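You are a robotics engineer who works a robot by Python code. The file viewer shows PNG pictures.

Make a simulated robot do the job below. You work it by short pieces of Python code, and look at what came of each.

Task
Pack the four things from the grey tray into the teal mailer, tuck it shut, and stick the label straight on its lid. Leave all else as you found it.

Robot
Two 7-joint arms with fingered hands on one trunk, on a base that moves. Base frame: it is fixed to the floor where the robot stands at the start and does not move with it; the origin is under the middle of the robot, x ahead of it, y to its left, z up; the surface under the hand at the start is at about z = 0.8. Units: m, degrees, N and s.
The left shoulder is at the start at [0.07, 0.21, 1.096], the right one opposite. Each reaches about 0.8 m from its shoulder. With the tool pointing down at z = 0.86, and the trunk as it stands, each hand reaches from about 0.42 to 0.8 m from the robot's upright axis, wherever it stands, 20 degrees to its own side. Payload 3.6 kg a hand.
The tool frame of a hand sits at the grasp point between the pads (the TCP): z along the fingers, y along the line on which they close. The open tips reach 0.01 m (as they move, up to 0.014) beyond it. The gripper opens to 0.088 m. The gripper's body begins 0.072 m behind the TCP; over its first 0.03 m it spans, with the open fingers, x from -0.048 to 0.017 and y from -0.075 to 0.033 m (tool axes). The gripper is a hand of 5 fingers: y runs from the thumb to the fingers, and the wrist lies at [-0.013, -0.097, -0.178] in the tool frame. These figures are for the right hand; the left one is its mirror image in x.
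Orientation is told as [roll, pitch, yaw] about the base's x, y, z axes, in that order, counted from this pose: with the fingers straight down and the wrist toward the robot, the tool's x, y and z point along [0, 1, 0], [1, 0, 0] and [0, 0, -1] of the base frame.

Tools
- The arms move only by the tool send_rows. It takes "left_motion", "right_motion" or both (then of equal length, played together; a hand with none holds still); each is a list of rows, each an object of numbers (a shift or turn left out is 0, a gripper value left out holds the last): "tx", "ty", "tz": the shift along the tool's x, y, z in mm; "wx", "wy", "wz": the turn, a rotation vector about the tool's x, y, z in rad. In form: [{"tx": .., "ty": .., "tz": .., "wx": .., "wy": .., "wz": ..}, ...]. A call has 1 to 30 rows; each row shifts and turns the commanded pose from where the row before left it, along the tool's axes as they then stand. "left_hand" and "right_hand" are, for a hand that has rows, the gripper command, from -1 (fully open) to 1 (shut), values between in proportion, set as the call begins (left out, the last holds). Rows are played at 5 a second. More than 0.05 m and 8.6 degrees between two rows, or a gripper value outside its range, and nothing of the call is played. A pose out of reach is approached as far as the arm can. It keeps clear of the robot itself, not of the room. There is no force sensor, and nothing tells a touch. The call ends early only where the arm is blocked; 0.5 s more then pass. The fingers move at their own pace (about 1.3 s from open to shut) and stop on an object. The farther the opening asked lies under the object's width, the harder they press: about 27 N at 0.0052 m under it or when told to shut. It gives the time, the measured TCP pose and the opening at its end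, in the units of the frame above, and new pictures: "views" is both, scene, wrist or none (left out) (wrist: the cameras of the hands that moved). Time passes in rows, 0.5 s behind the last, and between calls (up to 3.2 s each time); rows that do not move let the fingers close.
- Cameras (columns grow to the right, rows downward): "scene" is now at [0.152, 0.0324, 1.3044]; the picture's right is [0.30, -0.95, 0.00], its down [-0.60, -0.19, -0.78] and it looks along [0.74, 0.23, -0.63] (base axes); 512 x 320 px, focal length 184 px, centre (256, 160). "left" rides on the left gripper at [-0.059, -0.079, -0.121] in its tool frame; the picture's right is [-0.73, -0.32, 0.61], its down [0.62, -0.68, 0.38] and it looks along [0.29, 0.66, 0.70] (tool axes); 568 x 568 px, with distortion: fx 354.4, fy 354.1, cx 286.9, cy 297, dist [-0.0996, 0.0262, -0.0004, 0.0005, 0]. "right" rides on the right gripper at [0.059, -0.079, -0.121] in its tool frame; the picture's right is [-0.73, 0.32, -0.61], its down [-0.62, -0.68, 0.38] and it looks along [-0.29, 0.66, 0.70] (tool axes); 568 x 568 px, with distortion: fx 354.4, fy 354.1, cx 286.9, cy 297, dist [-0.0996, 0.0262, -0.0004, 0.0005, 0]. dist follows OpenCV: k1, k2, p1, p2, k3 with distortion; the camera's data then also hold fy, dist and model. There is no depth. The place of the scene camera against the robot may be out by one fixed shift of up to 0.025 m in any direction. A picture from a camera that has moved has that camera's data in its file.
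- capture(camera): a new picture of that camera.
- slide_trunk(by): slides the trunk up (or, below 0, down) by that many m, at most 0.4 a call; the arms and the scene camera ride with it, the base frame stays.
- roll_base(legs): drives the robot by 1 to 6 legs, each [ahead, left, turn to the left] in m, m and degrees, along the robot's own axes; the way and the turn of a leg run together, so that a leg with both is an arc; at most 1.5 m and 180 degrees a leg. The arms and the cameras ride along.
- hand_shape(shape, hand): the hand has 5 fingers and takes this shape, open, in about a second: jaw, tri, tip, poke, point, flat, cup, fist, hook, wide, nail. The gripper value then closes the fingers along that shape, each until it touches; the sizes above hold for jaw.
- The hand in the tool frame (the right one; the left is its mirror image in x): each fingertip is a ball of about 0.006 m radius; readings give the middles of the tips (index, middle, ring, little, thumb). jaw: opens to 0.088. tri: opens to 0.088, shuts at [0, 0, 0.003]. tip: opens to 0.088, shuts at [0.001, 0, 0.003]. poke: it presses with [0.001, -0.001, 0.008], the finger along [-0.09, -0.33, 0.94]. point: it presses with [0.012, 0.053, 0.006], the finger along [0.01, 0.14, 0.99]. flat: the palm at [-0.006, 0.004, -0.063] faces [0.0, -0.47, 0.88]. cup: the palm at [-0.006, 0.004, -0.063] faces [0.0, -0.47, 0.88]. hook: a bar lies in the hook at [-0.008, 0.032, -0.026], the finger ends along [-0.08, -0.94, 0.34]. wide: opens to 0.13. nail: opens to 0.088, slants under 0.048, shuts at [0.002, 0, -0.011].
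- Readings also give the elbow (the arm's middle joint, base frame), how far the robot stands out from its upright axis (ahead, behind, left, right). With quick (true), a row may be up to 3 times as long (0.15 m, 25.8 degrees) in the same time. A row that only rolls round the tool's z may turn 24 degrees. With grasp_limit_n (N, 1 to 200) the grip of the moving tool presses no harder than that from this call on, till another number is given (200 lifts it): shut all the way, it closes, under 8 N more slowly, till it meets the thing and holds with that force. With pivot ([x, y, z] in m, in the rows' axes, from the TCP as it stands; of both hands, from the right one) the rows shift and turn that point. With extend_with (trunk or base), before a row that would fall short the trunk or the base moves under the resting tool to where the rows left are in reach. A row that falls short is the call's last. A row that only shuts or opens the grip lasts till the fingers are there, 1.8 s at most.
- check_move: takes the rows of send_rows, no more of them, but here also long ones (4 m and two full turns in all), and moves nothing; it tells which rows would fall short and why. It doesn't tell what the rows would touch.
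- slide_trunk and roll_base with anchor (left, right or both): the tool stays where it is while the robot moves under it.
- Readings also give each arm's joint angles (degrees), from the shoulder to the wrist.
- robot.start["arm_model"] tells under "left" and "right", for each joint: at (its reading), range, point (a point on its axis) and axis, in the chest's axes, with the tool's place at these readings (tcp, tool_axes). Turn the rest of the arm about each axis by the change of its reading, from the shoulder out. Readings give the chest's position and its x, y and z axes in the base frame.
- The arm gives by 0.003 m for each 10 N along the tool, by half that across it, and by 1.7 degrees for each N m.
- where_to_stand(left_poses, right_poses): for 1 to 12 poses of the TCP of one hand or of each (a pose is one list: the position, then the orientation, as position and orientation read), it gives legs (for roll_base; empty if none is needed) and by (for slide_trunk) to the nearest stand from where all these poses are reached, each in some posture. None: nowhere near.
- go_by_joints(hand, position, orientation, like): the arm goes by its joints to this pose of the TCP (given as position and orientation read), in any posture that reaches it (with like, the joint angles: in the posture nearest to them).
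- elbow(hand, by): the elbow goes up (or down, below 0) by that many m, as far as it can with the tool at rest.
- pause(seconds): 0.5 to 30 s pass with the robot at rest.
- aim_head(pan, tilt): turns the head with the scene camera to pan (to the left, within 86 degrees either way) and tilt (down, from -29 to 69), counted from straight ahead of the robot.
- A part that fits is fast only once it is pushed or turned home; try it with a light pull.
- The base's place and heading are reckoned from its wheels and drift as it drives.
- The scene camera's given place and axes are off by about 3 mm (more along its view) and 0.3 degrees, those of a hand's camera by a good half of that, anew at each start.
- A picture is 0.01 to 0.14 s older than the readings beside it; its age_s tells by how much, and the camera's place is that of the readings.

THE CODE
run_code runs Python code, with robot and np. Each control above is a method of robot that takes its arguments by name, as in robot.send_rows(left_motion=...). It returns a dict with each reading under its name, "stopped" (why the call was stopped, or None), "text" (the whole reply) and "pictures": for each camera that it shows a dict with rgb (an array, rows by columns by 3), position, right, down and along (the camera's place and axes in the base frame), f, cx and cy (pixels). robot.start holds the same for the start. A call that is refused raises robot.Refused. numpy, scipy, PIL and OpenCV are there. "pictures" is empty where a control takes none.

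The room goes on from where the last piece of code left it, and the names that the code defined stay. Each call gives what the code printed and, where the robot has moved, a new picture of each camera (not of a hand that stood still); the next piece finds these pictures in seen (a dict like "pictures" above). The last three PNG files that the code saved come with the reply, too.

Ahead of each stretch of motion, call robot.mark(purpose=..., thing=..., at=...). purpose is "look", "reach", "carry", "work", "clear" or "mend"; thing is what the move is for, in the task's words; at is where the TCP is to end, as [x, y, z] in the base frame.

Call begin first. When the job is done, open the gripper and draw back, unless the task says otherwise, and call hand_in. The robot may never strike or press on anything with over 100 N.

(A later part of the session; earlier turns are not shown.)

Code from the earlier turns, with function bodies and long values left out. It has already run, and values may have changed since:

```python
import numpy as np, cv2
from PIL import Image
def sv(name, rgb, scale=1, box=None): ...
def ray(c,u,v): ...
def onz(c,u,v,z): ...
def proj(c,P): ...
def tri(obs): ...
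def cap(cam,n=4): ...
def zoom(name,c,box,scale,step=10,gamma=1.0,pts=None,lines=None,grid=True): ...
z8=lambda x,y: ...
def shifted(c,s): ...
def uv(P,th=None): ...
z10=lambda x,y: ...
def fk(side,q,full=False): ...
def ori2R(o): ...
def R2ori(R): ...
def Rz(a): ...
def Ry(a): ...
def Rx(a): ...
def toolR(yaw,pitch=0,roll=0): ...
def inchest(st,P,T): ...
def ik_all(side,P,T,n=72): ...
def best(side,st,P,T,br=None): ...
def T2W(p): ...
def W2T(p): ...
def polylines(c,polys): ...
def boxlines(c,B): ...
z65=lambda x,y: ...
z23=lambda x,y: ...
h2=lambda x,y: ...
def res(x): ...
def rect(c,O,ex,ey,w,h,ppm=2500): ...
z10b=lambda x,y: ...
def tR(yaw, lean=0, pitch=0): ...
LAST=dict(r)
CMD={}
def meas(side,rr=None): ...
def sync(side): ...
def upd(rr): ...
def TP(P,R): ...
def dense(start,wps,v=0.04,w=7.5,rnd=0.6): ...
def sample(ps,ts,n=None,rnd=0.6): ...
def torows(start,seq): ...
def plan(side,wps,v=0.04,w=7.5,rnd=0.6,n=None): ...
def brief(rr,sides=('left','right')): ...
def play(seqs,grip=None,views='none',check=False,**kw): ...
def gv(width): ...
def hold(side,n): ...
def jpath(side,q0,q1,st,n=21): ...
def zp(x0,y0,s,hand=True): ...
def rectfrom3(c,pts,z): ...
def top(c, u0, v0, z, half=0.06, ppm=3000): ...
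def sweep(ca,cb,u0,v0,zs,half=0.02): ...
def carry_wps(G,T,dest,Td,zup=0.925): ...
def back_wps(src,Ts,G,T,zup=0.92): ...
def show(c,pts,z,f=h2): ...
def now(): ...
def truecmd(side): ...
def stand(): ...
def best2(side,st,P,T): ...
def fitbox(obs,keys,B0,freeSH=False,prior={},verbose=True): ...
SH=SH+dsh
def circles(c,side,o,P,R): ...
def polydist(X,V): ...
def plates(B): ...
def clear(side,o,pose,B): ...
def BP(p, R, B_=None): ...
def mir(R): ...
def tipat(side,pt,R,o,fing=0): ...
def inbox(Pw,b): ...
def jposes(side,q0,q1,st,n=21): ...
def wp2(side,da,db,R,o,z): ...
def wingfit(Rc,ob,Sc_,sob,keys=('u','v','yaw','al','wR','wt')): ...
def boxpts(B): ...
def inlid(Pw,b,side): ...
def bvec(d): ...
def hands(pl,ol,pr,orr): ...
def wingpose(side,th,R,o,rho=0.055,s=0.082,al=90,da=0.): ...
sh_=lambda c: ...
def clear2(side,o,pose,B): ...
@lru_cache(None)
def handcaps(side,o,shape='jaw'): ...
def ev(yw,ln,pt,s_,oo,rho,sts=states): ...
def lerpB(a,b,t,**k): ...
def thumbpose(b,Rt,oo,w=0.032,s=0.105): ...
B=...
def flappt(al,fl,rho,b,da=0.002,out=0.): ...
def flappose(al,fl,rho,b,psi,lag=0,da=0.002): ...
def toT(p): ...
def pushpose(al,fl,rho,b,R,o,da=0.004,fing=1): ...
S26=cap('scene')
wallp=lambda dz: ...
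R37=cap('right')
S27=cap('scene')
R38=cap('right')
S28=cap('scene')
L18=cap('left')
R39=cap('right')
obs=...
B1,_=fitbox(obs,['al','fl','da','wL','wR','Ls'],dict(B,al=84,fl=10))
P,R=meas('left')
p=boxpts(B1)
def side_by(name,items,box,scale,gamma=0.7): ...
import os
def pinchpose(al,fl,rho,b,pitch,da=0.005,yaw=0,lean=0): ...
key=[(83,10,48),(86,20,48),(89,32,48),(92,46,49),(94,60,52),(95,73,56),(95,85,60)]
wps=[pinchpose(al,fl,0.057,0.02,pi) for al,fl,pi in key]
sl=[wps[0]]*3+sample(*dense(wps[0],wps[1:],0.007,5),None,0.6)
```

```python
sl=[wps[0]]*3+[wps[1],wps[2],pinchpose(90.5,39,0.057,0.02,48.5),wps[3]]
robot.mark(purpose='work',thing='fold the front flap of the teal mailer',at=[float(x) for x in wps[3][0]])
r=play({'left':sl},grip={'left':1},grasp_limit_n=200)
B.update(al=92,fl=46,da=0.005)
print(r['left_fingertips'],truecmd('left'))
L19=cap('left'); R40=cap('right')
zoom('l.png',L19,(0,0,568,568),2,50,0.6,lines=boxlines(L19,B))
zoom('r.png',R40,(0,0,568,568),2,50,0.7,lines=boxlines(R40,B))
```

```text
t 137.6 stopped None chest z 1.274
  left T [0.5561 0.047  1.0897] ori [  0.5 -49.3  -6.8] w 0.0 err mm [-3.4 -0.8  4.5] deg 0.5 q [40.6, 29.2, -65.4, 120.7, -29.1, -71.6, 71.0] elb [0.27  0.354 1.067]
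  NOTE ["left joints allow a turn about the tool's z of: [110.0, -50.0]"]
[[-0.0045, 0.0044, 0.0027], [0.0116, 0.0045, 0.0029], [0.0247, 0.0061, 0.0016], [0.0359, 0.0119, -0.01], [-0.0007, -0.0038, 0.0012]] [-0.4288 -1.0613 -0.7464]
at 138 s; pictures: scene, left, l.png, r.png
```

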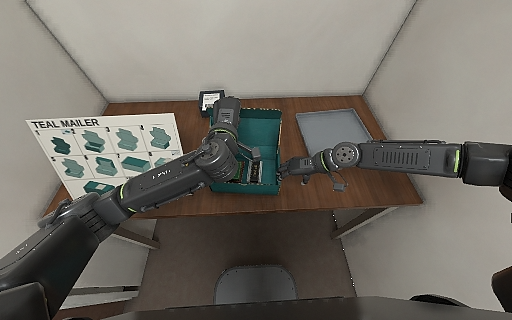

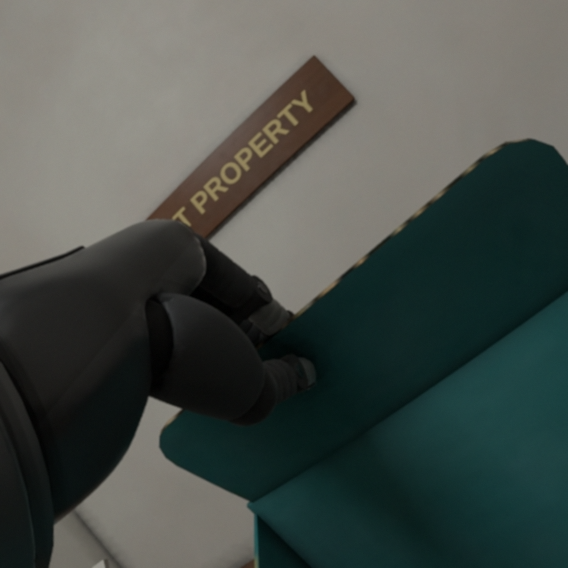

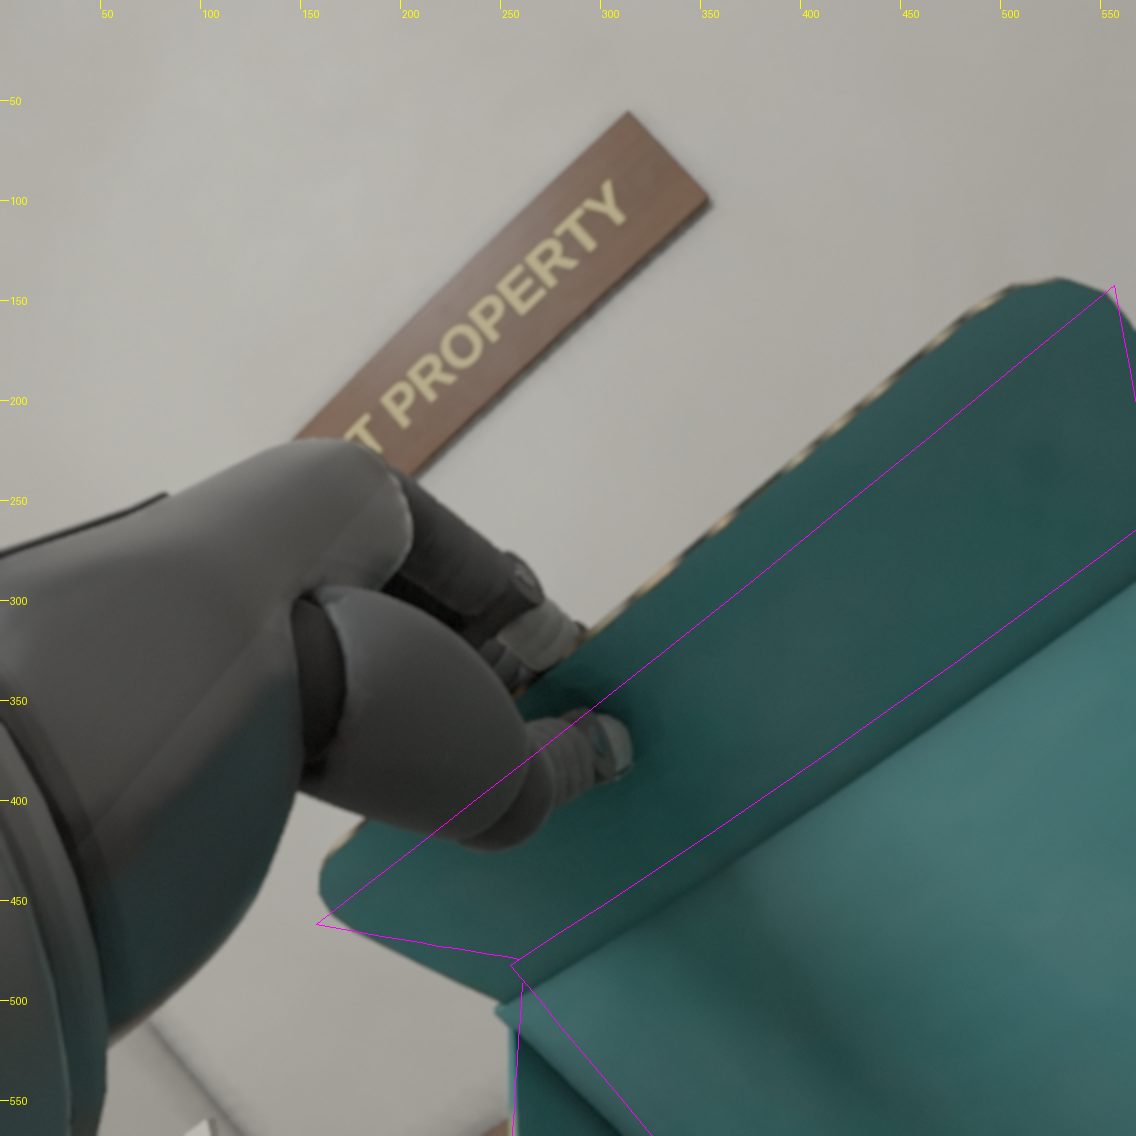

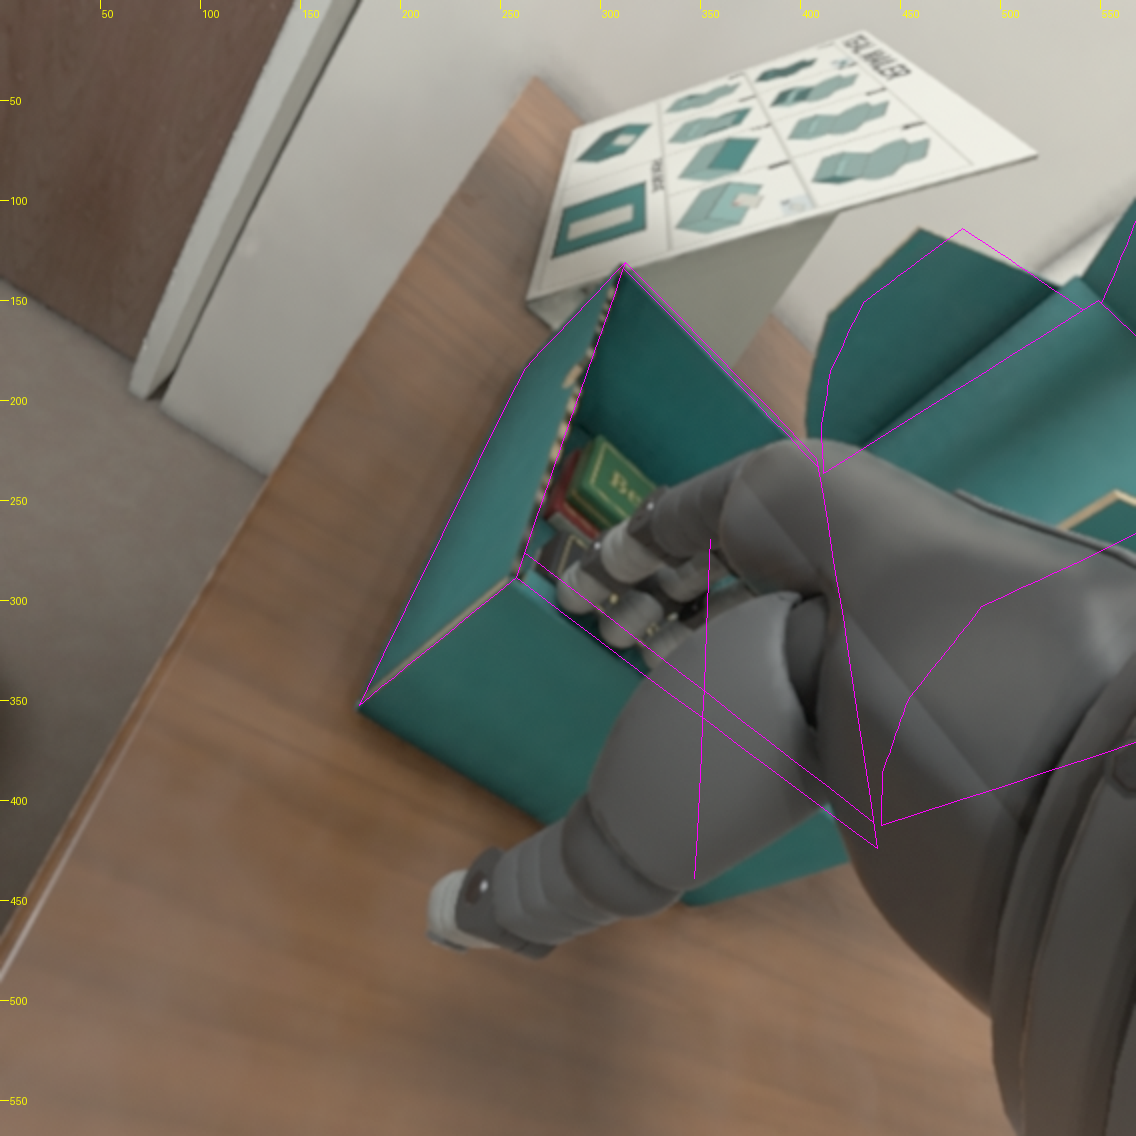

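```python
obs=[(L19,{'frL':h2(505,1003),('frL','frR'):[h2(750,858),h2(1130,585)],('ftL','ftR'):[h2(620,610),h2(800,458),h2(1005,292)],('frL','ftL'):[h2(350,928)]}),
     (R40,{'tipL':h2(919,228),'frL':h2(1082,279),('frL','ftL'):[h2(1135,200)],'tipR':h2(1116,491)})]
def flapfit(obs,B0):
    B1,_=fitbox(obs,['al','fl','da','wL','wR','Ls'],B0)
    P,R=meas('left'); p=boxpts(B1)
    for k in ('frL','ftL'):
        x=inbox(p[k],B); x[1]=0.02; print(k,x.round(4),(R.T@(BP(x,np.eye(3))[0]-P)).round(4))
    print('dir',B1['al']-B1['fl']); return B1
B1=flapfit(obs,dict(B,al=84,fl=25))
def force(side):
    P,R=meas(side); e=(P-CMD[side][0])*1000-T2W(truecmd(side)); et=R.T@e; F=R@(et/[0.15,0.15,0.3]); return W2T(e).round(1),W2T(F).round(1)
print(force('left'),force('right'))
zoom('l.png',L19,(220,260,360,420),7,10,0.6,lines=boxlines(L19,B1))
```

```text
{'al': 82.5835, 'fl': 18.7993, 'da': 0.0106, 'wL': 94.6582, 'wR': 94.4662, 'Ls': 0.1528} [] res [-0.3  0.7  1.8 -0.  -0.6 -0.8  0.7 -0.6  0.4 -0.3 -0.5 -0.6 -0.1 -0.2
  0.1]
frL [0.0693 0.02   1.0385] [ 0.001  -0.0227  0.0521]
ftL [0.0361 0.02   1.106 ] [ 0.0012  0.0068 -0.0171]
dir 63.78420206428554
(array([-3. ,  0.2,  5.2]), array([-5.6,  0.1, 22.4])) (array([-0.4, -0.3,  3.8]), array([-2.2, -0.5, 12.8]))
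at 138 s; pictures: scene, l.png
```

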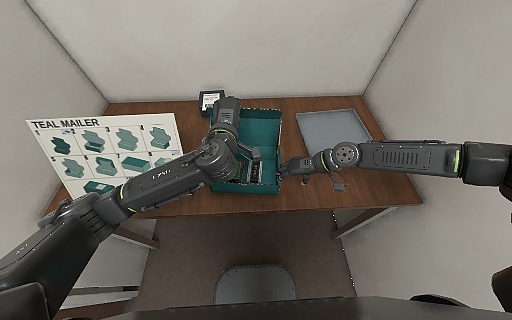

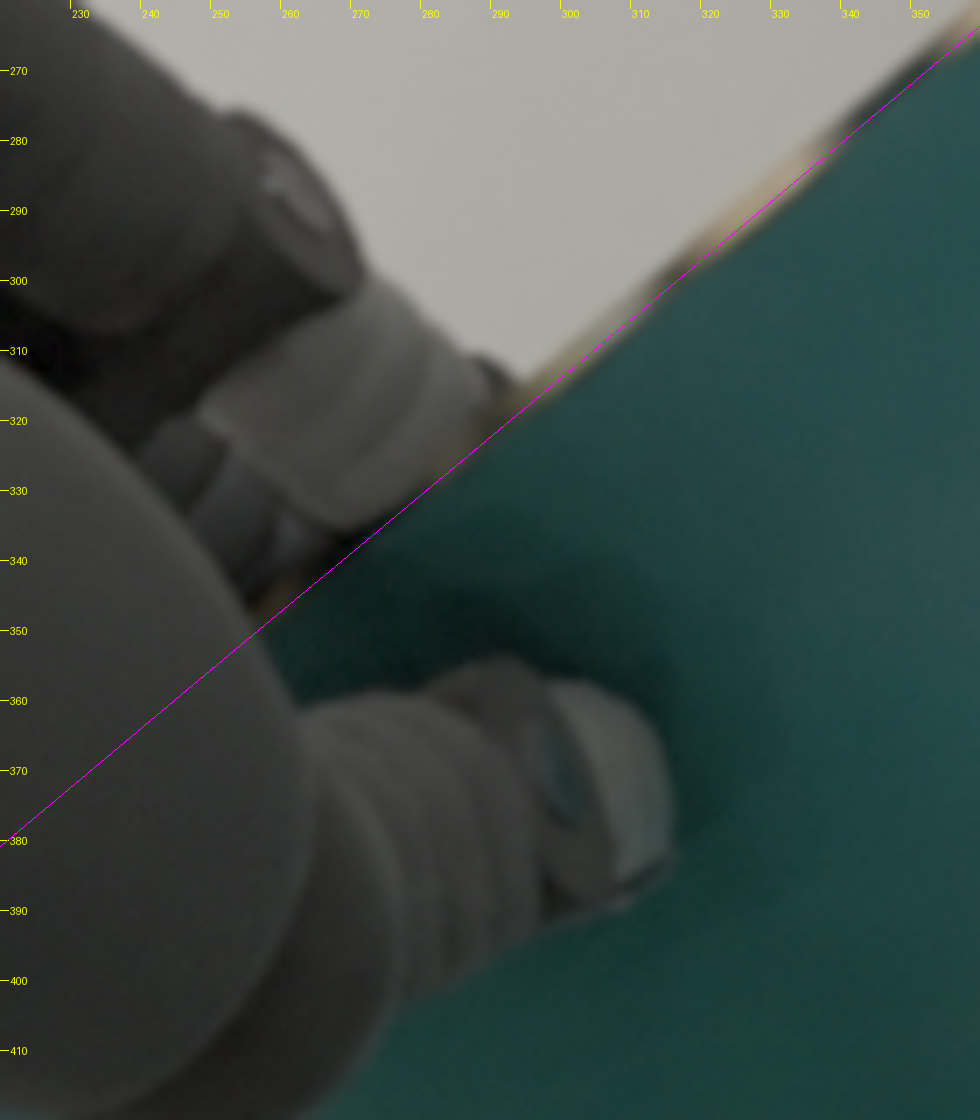

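```python
key=[(93,53,54),(94,61,60),(95,69,65),(96,77,69)]
wps=[pinchpose(al,fl,0.056,0.02,pi) for al,fl,pi in key]
sl=plan('left',wps,v=0.005,w=4)
print(len(sl)); 
for (al,fl,pi),p in zip(key,wps): print(clear('left',0.0,p,dict(B,al=al,fl=fl)),hands(p,0.0,meas('right'),0.07),best2('left',stand(),*toT(p)))
rr=play({'left':sl},check=True)
robot.mark(purpose='work',thing='fold the front flap of the teal mailer',at=[float(x) for x in wps[-1][0]])
r=play({'left':sl})
B.update(al=96,fl=77,da=0.005)
print(r['left_fingertips'],force('left'),force('right'))
L20=cap('left'); R41=cap('right')
zoom('l.png',L20,(0,0,568,568),2,50,0.6,lines=boxlines(L20,B))
zoom('r.png',R41,(0,0,568,568),2,50,0.7,lines=boxlines(R41,B))
```

```text
8
{'lid': 47, 'flap': -5, 'wL': 81, 'wR': 131, 'front': 185, 'left': 203, 'right': 201, 'sheet': 149} 142 (array([  9.4967,   5.8339, -32.8586, 117.8666, -38.5446, -43.4245,
        40.6886]), array([0.1511, 0.2387, 0.9748]), np.float64(26.13339531148766))
{'lid': 47, 'flap': -5, 'wL': 77, 'wR': 129, 'front': 164, 'left': 181, 'right': 180, 'sheet': 148} 126 (array([  6.5286,   6.1229, -32.7433, 115.3156, -50.7505, -35.2186,
        51.2432]), array([0.1355, 0.2402, 0.9714]), np.float64(28.684395671168204))
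{'lid': 47, 'flap': -5, 'wL': 71, 'wR': 125, 'front': 144, 'left': 160, 'right': 162, 'sheet': 148} 114 (array([  6.8853,   9.4756, -35.7234, 112.2269, -65.7444, -33.5177,
        68.2981]), array([0.1363, 0.2569, 0.973 ]), np.float64(31.773104448327274))
{'lid': 48, 'flap': -5, 'wL': 66, 'wR': 122, 'front': 126, 'left': 143, 'right': 147, 'sheet': 147} 103 (array([  8.1487,  12.3739, -38.9963, 108.9524, -78.302 , -35.0139,
        83.0083]), array([0.1417, 0.271 , 0.9761]), np.float64(35.047592634293764))
{'left': 8} every row is in reach
left fingertips at the last pose, as now bent (base frame): [[0.534, 0.171, 1.064], [0.532, 0.187, 1.064], [0.529, 0.2, 1.066], [0.519, 0.211, 1.074], [0.528, 0.176, 1.056]]
t 139.7 stopped None chest z 1.2738
  left T [0.5526 0.048  1.0637] ori [  0.4 -69.2  -6.9] w 0.0 err mm [-3.2 -0.2  2.5] deg 0.5 q [32.0, 28.9, -69.7, 109.8, -66.4, -63.1, 94.1] elb [0.235 0.351 1.039]
  NOTE ["left joints allow a turn about the tool's z of: [260.0, -70.0]"]
[[-0.0043, 0.0036, 0.0032], [0.0094, 0.005, 0.0035], [0.0243, 0.0051, -0.0001], [0.034, 0.0078, -0.0104], [-0.0001, -0.005, 0.001]] (array([-2.6,  0.8,  3.2]), array([-6. ,  3.8, 17. ])) (array([0.2, 0. , 5. ]), array([ 2.2,  2.4, 17.2]))
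at 140 s; pictures: scene, left, l.png, r.png
```

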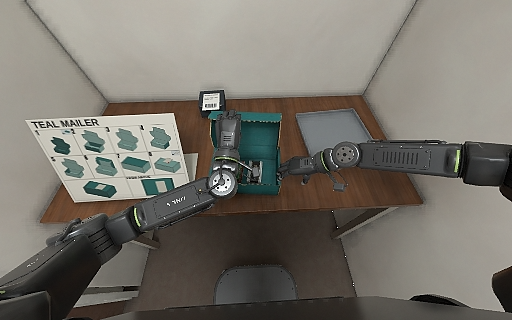

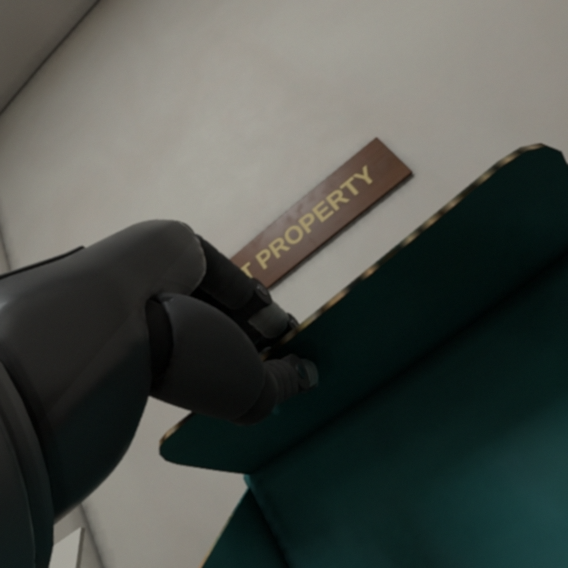

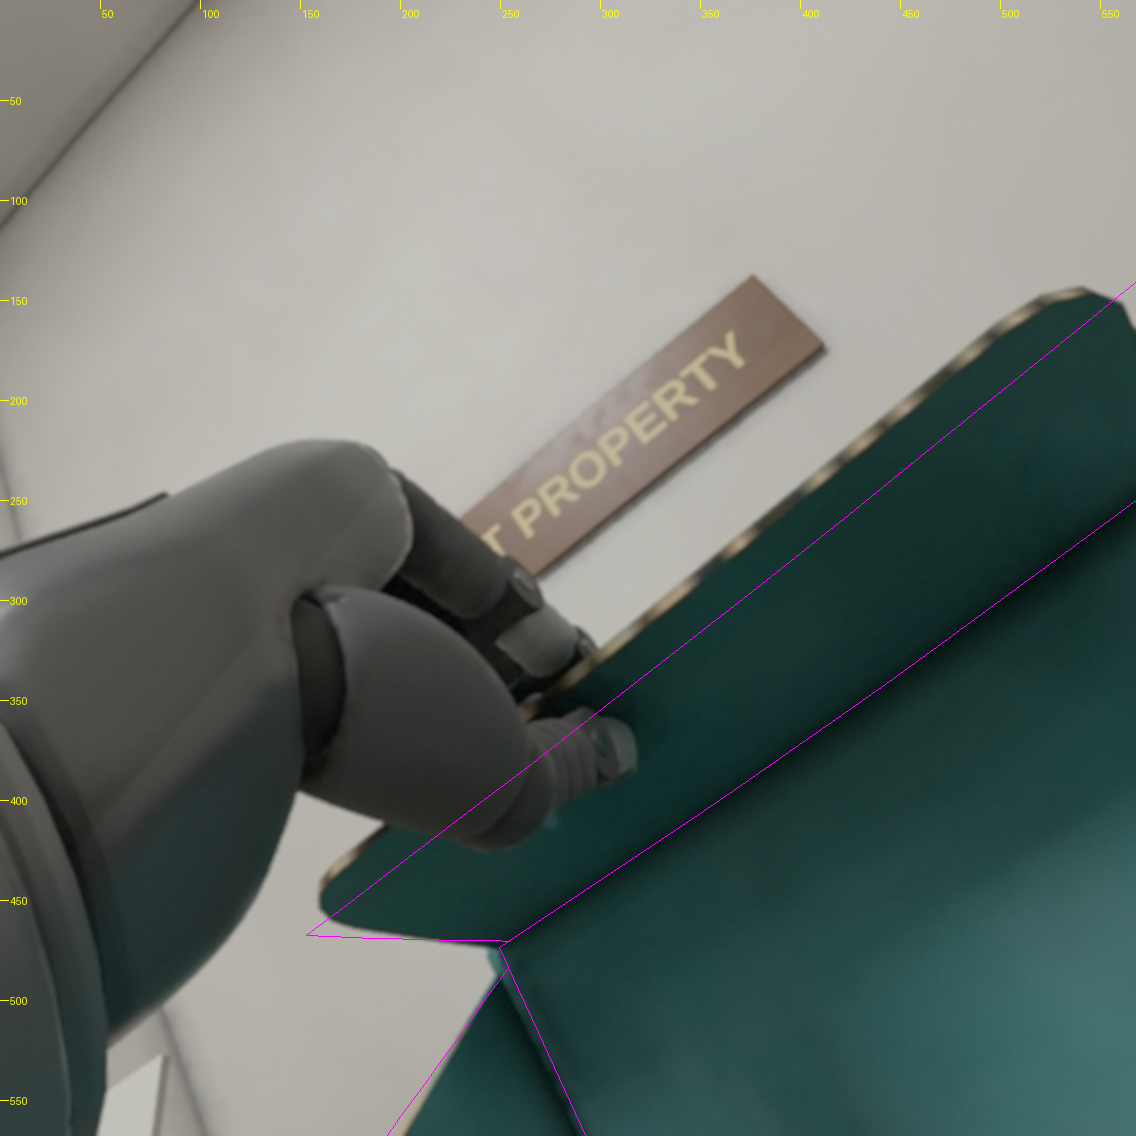

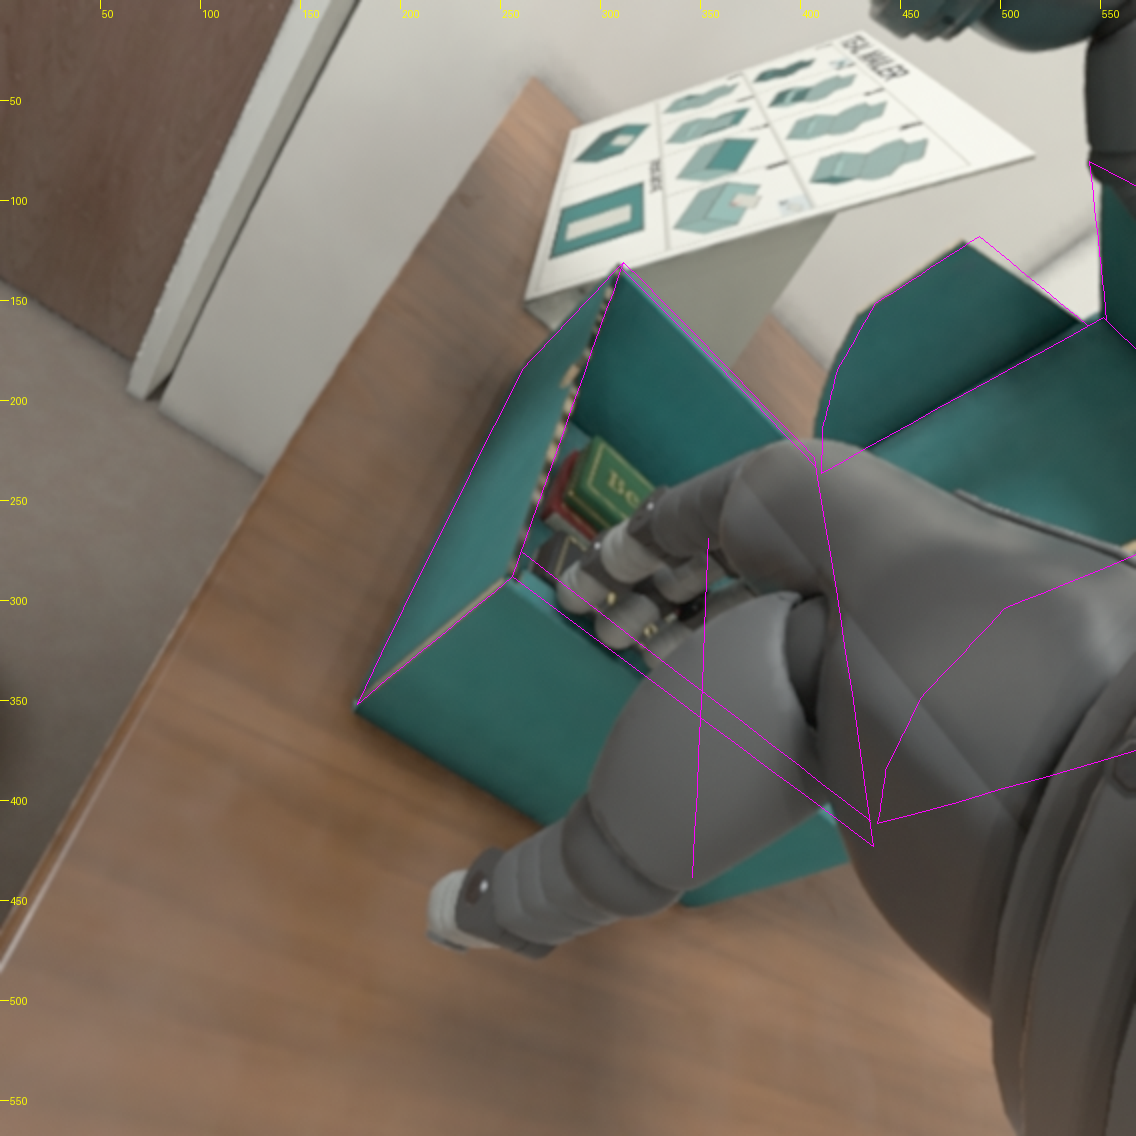

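```python
obs=[(L20,{'frL':h2(498,948),('frL','frR'):[h2(800,748),h2(1130,510)],('ftL','ftR'):[h2(620,645),h2(800,500),h2(1025,318)],('frL','ftL'):[h2(350,927)]}),
     (R41,{'tipL':h2(963,241),'frL':h2(1102,316),('frL','ftL'):[h2(1101,190)]})]
B1=flapfit(obs,dict(B,al=94,fl=70))
for i in range(3):
    r=robot.capture(camera='scene'); print(r.get('left_position'),r.get('left_orientation'))
print(CMD['left'][0],R2ori(CMD['left'][1]))
```

```text
{'al': 90.4768, 'fl': 65.5436, 'da': 0.0133, 'wL': 95.1176, 'wR': 93.0, 'Ls': 0.152} [] res [ 0.5  0.5  0.1  0.4 -0.5 -0.2  0.4 -0.2  0.   0.  -0.3 -0.8 -0.3]
frL [0.093 0.02  1.039] [ 0.0008 -0.0047  0.0573]
ftL [0.0248 0.02   1.0707] [ 0.0004  0.0007 -0.0177]
dir 24.933182095238678
None None
None None
None None
[0.5291 0.1766 1.0612] [  0.     -69.       7.3559]
at 140 s; pictures: none, as the robot has not moved
```

```python
B.update(Ls=0.1525,da=0.006)
def pinchpose(al,fl,rho,b,pitch,da=0.006,yaw=0,lean=0):
    R=tR(yaw,lean,pitch); return BP(flappt(al,fl,rho,b,da,out=0.001)+[0,0,0.0]-R@[0,0,0.003],R)
def thumbat(pt,R,o): return BP(np.array(pt)-R@[0,-(o/2+0.0065),0.002],R)
print(inbox(CMD['left'][0],B))
key=[(97,86,73),(98,96,78)]
w1=[pinchpose(al,fl,0.057,0.02,pi) for al,fl,pi in key]
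s1=plan('left',w1,v=0.007,w=4); print(len(s1),[inbox(p[0],B).round(3) for p in w1])
OP=0.064
Brest=dict(B,al=94,fl=62)
w2=[BP([0.043,0.02,1.062],tR(0,2,66))+(0.012,),BP([0.038,0.02,1.088],tR(0,5,42)),BP([0.05,0.02,1.105],tR(0,8,20)),thumbat(flappt(94,62,0.062,0.02,0.006,out=0.008+0.014),tR(0,10,6),OP)]
s2=sample(*dense(w1[-1],w2,0.03,7.5),None,0.6); print(len(s2))
for i,p in enumerate(s2):
    o=min(OP,0.068*0.2*(i+2.5)); c=clear('left',round(o,3),p,Brest); r=best2('left',stand(),*toT(p))
    X=handcaps('left',round(o,3)); W=X[0]@p[1].T+p[0]; d=polydist(W,plates(Brest)['flap'])-X[1]
    print(i,inbox(p[0],B).round(3),'fing',round(1000*d[:80].min()),'thumb',round(1000*d[80:].min()),c['lid'],None if r is None else (r[0].round(0),r[1].round(2),round(r[2],1)))
rr=play({'left':s1+s2},check=True)
```

```text
[0.0442 0.02   1.0612]
6 [array([0.044, 0.02 , 1.051]), array([0.046, 0.02 , 1.042])]
13
0 [0.046 0.02  1.043] fing -7 thumb 35 41 (array([ 12.,  16., -47., 100., -99., -43., 108.]), array([0.16, 0.29, 0.98]), np.float64(37.6))
1 [0.045 0.02  1.05 ] fing 1 thumb 37 46 (array([ 12.,  18., -46., 105., -88., -42.,  98.]), array([0.16, 0.3 , 0.99]), np.float64(39.2))
2 [0.043 0.02  1.06 ] fing 18 thumb 35 53 (array([  8.,  13., -39., 111., -71., -34.,  78.]), array([0.14, 0.28, 0.98]), np.float64(33.2))
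3 [0.042 0.02  1.069] fing 27 thumb 28 60 (array([  5.,   7., -32., 116., -48., -33.,  52.]), array([0.13, 0.25, 0.97]), np.float64(28.1))
4 [0.04  0.02  1.076] fing 33 thumb 24 64 (array([  6.,   4., -29., 120., -31., -40.,  34.]), array([0.14, 0.23, 0.97]), np.float64(24.3))
5 [0.039 0.02  1.084] fing 38 thumb 19 67 (array([  8.,  -0., -26., 122., -20., -50.,  22.]), array([0.15, 0.21, 0.97]), np.float64(21.7))
6 [0.04 0.02 1.09] fing 42 thumb 15 69 (array([ 13.,  -1., -26., 123., -15., -62.,  20.]), array([0.17, 0.21, 0.98]), np.float64(19.4))
7 [0.044 0.02  1.096] fing 46 thumb 10 68 (array([ 114.,   24., -133.,  122.,   13.,  -67.,  130.]), array([0.35, 0.33, 1.37]), np.float64(13.8))
8 [0.048 0.02  1.101] fing 50 thumb 8 68 (array([ 110.,   29., -123.,  119.,   23.,  -62.,  116.]), array([0.35, 0.35, 1.35]), np.float64(19.4))
9 [0.058 0.02  1.103] fing 54 thumb 3 64 (array([ 112.,   29., -122.,  114.,   35.,  -54.,  110.]), array([0.34, 0.35, 1.36]), np.float64(24.6))
10 [0.077 0.02  1.1  ] fing 57 thumb 4 60 (array([ 108.,   29., -116.,  106.,   48.,  -50.,   96.]), array([0.35, 0.35, 1.35]), np.float64(30.5))
11 [0.09  0.02  1.097] fing 60 thumb 11 57 (array([ 108.,   27., -116.,   99.,   58.,  -48.,   88.]), array([0.35, 0.34, 1.35]), np.float64(31.3))
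12 [0.092 0.02  1.097] fing 60 thumb 13 56 (array([ 107.,   27., -116.,   98.,   60.,  -47.,   86.]), array([0.35, 0.34, 1.35]), np.float64(31.4))
{'left': 19} every row is in reach
left fingertips at the last pose, as now bent (base frame): [[0.581, 0.178, 1.094], [0.581, 0.191, 1.092], [0.579, 0.206, 1.092], [0.579, 0.219, 1.102], [0.571, 0.181, 1.094]]
at 140 s; pictures: scene
```

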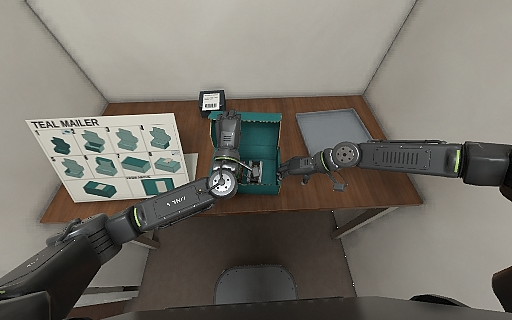

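```python
robot.mark(purpose='work',thing='fold the front flap of the teal mailer',at=[float(x) for x in w1[-1][0]])
r=play({'left':s1}); print(force('left'))
L21=cap('left',2); R42=cap('right',2)
zoom('l0.png',L21,(0,0,568,568),1.6,50,0.6,lines=boxlines(L21,dict(B,al=98,fl=96)))
w2=[BP([0.042,0.02,1.064],tR(0,3,66))+(0.012,),BP([0.034,0.02,1.096],tR(0,9,42)),BP([0.050,0.02,1.120],tR(0,12,20)),thumbat(flappt(94,62,0.062,0.02,0.006,out=0.008+0.022),tR(0,10,6),OP)]
s2=plan('left',w2,v=0.03,w=7.5)
robot.mark(purpose='reach',thing='lid and front flap of the teal mailer',at=[float(x) for x in w2[-1][0]])
r=play({'left':s2},grip={'left':gv(OP)})
B.update(al=94,fl=62)
print(r['left_fingertips'],force('left'),force('right'))
S29=cap('scene'); L22=cap('left'); R43=cap('right')
zoom('l.png',L22,(0,0,568,568),2,50,0.6,lines=boxlines(L22,B))
zoom('r.png',R43,(0,0,568,568),2,50,0.7,lines=boxlines(R43,B))
```

```text
t 141.4 stopped None chest z 1.2728
  left T [0.555  0.0486 1.0422] ori [  0.6 -78.5  -7. ] w 0.0 err mm [-2.4  0.6  0.6] deg 0.6 q [31.8, 27.0, -73.6, 99.4, -82.8, -66.3, 108.8] elb [0.236 0.341 1.034]
  NOTE ["left joints allow a turn about the tool's z of: [240.0, -90.0]"]
(array([-1.6,  1.3,  0.9]), array([-4.4,  8.2,  4.9]))
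t 144.6 stopped None chest z 1.2749
  left T [0.6084 0.0416 1.1024] ori [-10.   -6.1  -6.4] w 0.0636 err mm [ 0.7 -1.3 -1. ] deg 0.3 q [70.1, 26.6, -65.7, 97.4, 42.1, -75.1, 60.5] elb [0.351 0.338 1.184]
  NOTE ["left joints allow a turn about the tool's z of: [110.0, -90.0]"]
[[-0.0052, 0.0379, 0.0029], [0.0093, 0.0375, 0.0028], [0.0228, 0.0389, 0.0], [0.0346, 0.0359, -0.0111], [-0.0001, -0.0393, 0.0027]] (array([ 0.7, -0.3, -0.3]), array([ 4.7, -2.1, -0.5])) (array([0.3, 0.1, 4.9]), array([ 2.5,  2.9, 16.9]))
at 145 s; pictures: scene, left, l0.png, l.png, r.png
```

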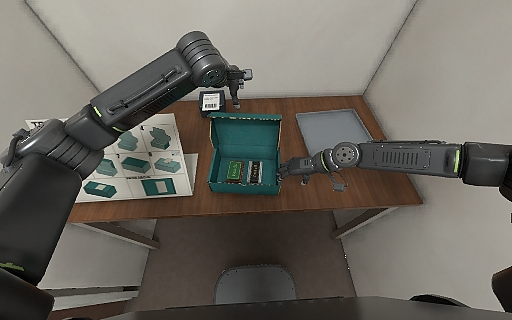

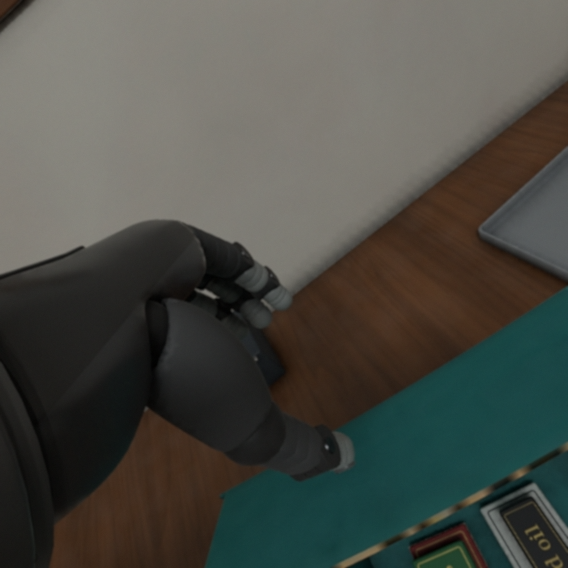

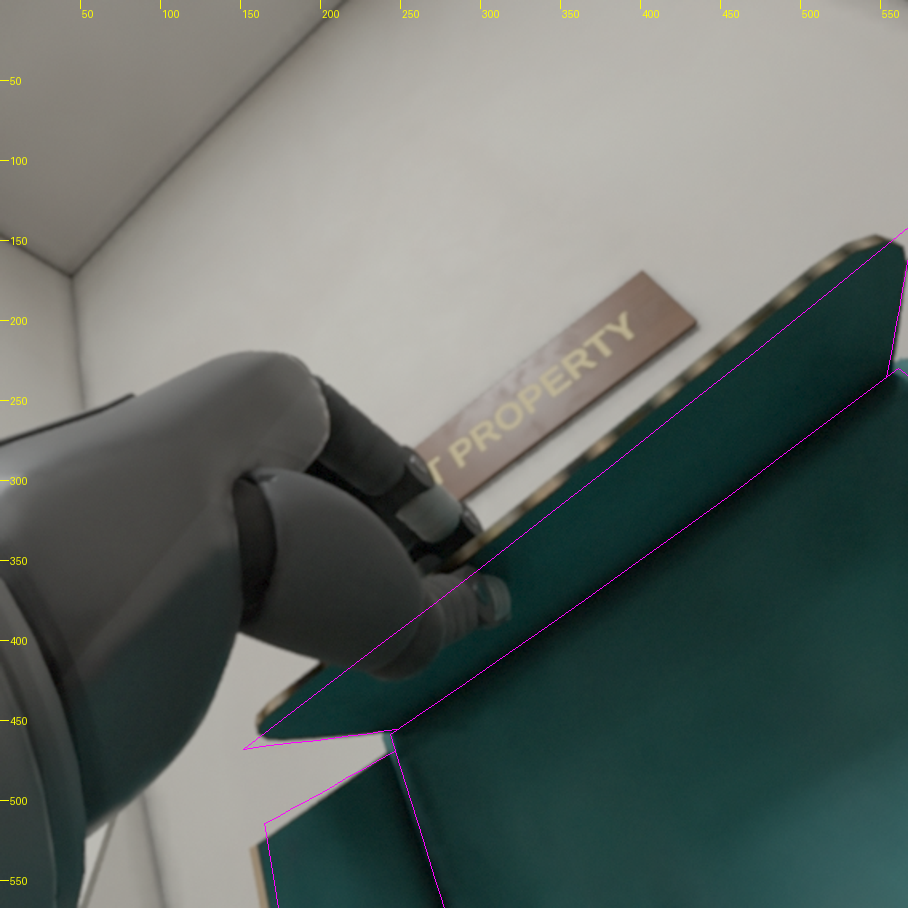

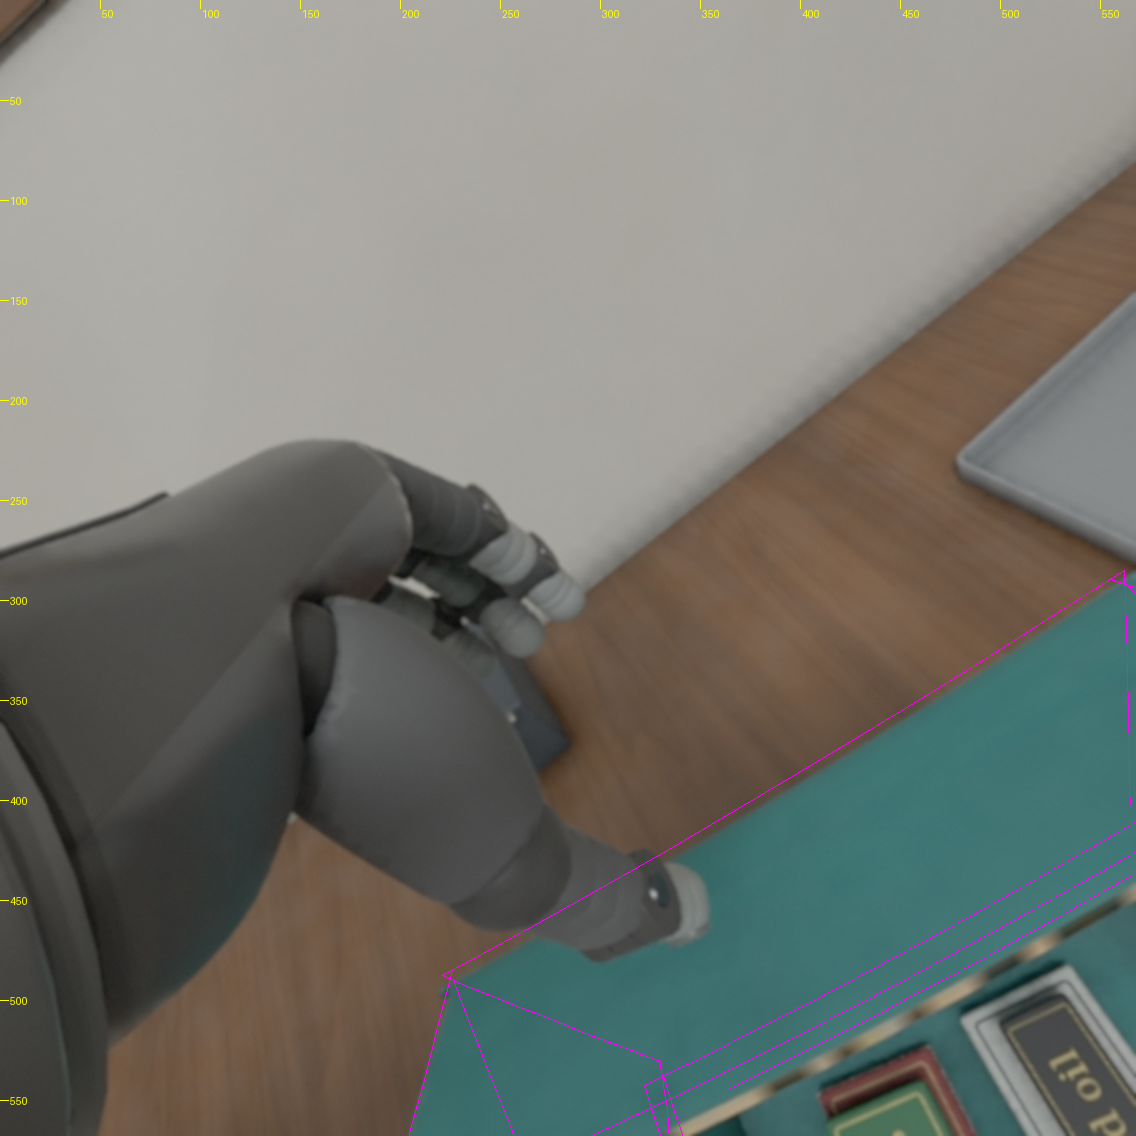

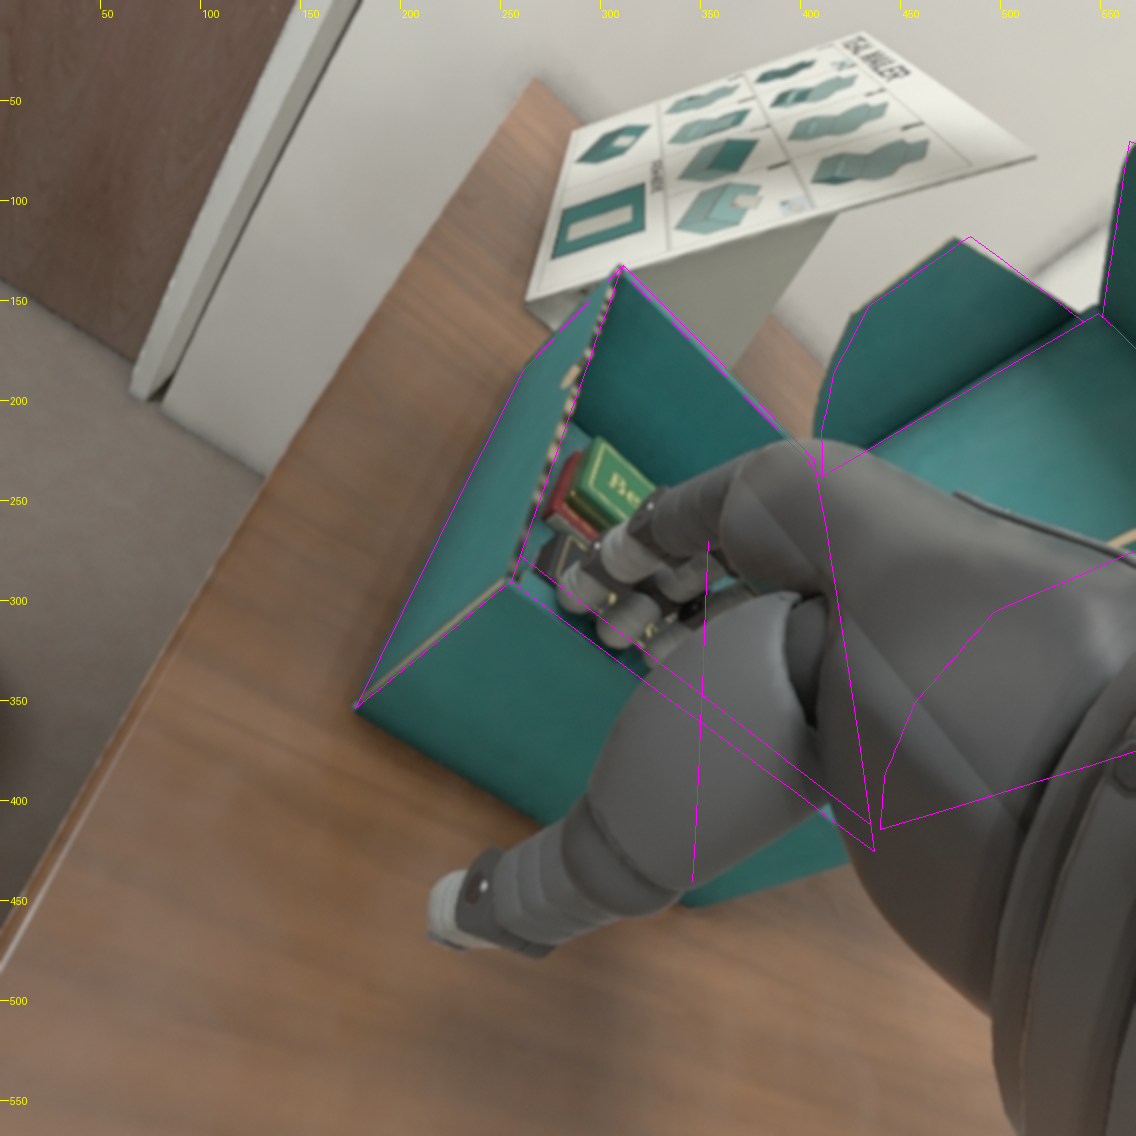

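```python
obs=[(L22,{('frL','frR'):[h2(470,975),h2(750,832),h2(1130,590)],('ftL','ftR'):[h2(700,1124),h2(1045,945),h2(1130,898)],('frL','ftL'):[h2(412,1130)]}),
     (R43,{'tipL':h2(955,238),'frL':h2(1099,305),('frL','ftL'):[h2(1119,180)]})]
B1=flapfit(obs,dict(B,al=92,fl=62))
B2,_=fitbox(obs,['al','fl','wL','Hh'],dict(B,al=92,fl=62,da=0.006))
```

```text
{'al': 89.55, 'fl': 56.8434, 'da': 0.0117, 'wL': 93.8551, 'wR': 93.0, 'Ls': 0.154} [] res [-1.3  1.7 -0.3  0.4 -0.2 -0.1  0.9 -0.  -0.   0.6  0.2 -0.7]
frL [0.0889 0.02   1.041 ] [ 0.0113 -0.0148  0.0591]
ftL [0.0257 0.02   1.0816] [ 0.0028 -0.0734  0.0128]
dir 32.70660277156875
{'al': 91.6767, 'fl': 58.6838, 'wL': 96.4321, 'Hh': 0.0838} [] res [-1.7  1.2 -0.8  0.5 -0.1 -0.1  1.4  1.8 -1.1  0.   0.5 -0.4]
at 145 s; pictures: none, as the robot has not moved
```

```python
B.update(Ls=0.153,al=92,fl=58.5)
def corner(al,fl,rho,pitch,o=OP,da=0.006,out=0.008,b=0.02,lean=10):
    return thumbat(flappt(al,fl,rho,b,da,out=out),tR(0,lean,pitch),o)
def fingers_on_lid(pose,al,da=0.006,F=None):
    F=np.array(F if F is not None else LAST['left_fingertips'])[:4]; a=np.radians(al)
    X=np.array([inbox(pose[0]+pose[1]@f,B) for f in F])-[B['D']/2+da,0,0.887]
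    return (B['Ls']-X@[-np.cos(a),0,np.sin(a)]).round(4),(X@[np.sin(a),0,np.cos(a)]).round(4)
key=[(92,58.5,0.061,6),(84,66,0.0592,4),(77,76,0.0572,2),(70.5,89,0.055,-0.5),(64,104,0.0525,-3)]
w3=[corner(*k) for k in key]
for k,p in zip(key,w3):
    c=clear('left',OP,p,dict(B,al=k[0],fl=k[1])); r=best2('left',stand(),*toT(p))
    print(k,inbox(p[0],B).round(3),fingers_on_lid(p,k[0]),c['flap'],c['lid'],hands(p,OP,meas('right'),0.07),(r[0].round(0),r[1].round(2),round(r[2],1)))
s3=plan('left',[w3[0]+(0.015,)]+w3[1:],v=0.012,w=5); print(len(s3))
rr=play({'left':s3},check=True)
```

```text
(92, 58.5, 0.061, 6) [0.081 0.02  1.086] (array([-0.0493, -0.0469, -0.0475, -0.0559]), array([0.0278, 0.0278, 0.0291, 0.0249])) -1 48 193 (array([ 107.,   28., -116.,  101.,   56.,  -48.,   90.]), array([0.35, 0.34, 1.34]), np.float64(30.9))
(84, 66, 0.0592, 4) [0.053 0.02  1.07 ] (array([-0.0287, -0.0263, -0.0267, -0.0357]), array([0.0255, 0.025 , 0.0265, 0.0238])) -2 30 176 (array([ 106.,   29., -117.,  107.,   54.,  -50.,   94.]), array([0.35, 0.35, 1.34]), np.float64(29.9))
(77, 76, 0.0572, 2) [0.031 0.02  1.048] (array([-0.007 , -0.0047, -0.0049, -0.0142]), array([0.0214, 0.0206, 0.022 , 0.0208])) -2 15 162 (array([ 105.,   30., -118.,  110.,   52.,  -51.,   96.]), array([0.35, 0.36, 1.33]), np.float64(28.9))
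(70.5, 89, 0.055, -0.5) [0.017 0.02  1.023] (array([0.0172, 0.0193, 0.0194, 0.01  ]), array([0.0169, 0.0157, 0.0172, 0.0174])) -2 9 149 (array([ 102.,   30., -119.,  111.,   50.,  -51.,   98.]), array([0.35, 0.36, 1.32]), np.float64(28.2))
(64, 104, 0.0525, -3) [0.011 0.02  0.997] (array([0.042 , 0.0439, 0.0442, 0.035 ]), array([0.014 , 0.0124, 0.0139, 0.0155])) -2 6 139 (array([  99.,   29., -119.,  109.,   50.,  -51.,   97.]), array([0.36, 0.35, 1.3 ]), np.float64(27.8))
14
{'left': 14} every row is in reach
left fingertips at the last pose, as now bent (base frame): [[0.534, 0.171, 0.992], [0.532, 0.185, 0.989], [0.531, 0.199, 0.99], [0.527, 0.213, 0.999], [0.457, 0.167, 0.995]]
at 145 s; pictures: scene
```

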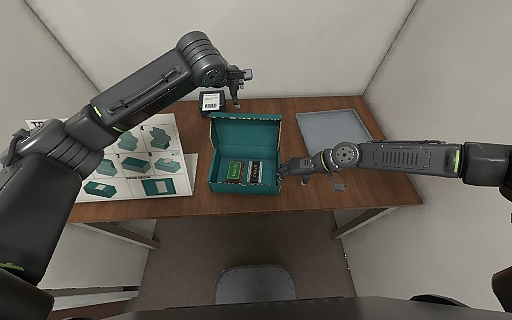

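```python
robot.mark(purpose='work',thing='close the lid of the teal mailer with its flap folded in',at=[float(x) for x in w3[-1][0]])
r=play({'left':s3})
B.update(al=64,fl=104)
print(r['left_fingertips'],force('left'),force('right'))
S30=cap('scene'); L23=cap('left'); R44=cap('right')
zoom('s.png',S30,(150,20,350,220),5,20,0.8,lines=boxlines(shifted(S30,SH),B))
zoom('l.png',L23,(0,0,568,568),2,50,0.6,lines=boxlines(L23,B))
zoom('r.png',R44,(0,0,568,568),2,50,0.7,lines=boxlines(R44,B))
```

```text
t 148.0 stopped None chest z 1.2723
  left T [0.5209 0.0518 0.996 ] ori [-10.    3.2  -6.1] w 0.0615 err mm [-1.4 -0.3 -0.8] deg 0.2 q [71.6, 34.8, -86.2, 109.7, 43.6, -69.2, 77.7] elb [0.331 0.379 1.19 ]
  NOTE ["left joints allow a turn about the tool's z of: [130.0, -110.0]"]
[[-0.0052, 0.0379, 0.0029], [0.0093, 0.0375, 0.0028], [0.0228, 0.0389, 0.0], [0.0355, 0.0372, -0.0109], [-0.0005, -0.0387, 0.0022]] (array([-1.3,  0.4,  0.1]), array([-8.4,  2.5,  0.3])) (array([0.3, 0.6, 4.7]), array([ 2.8,  6.2, 16.2]))
at 148 s; pictures: scene, left, s.png, l.png, r.png
```

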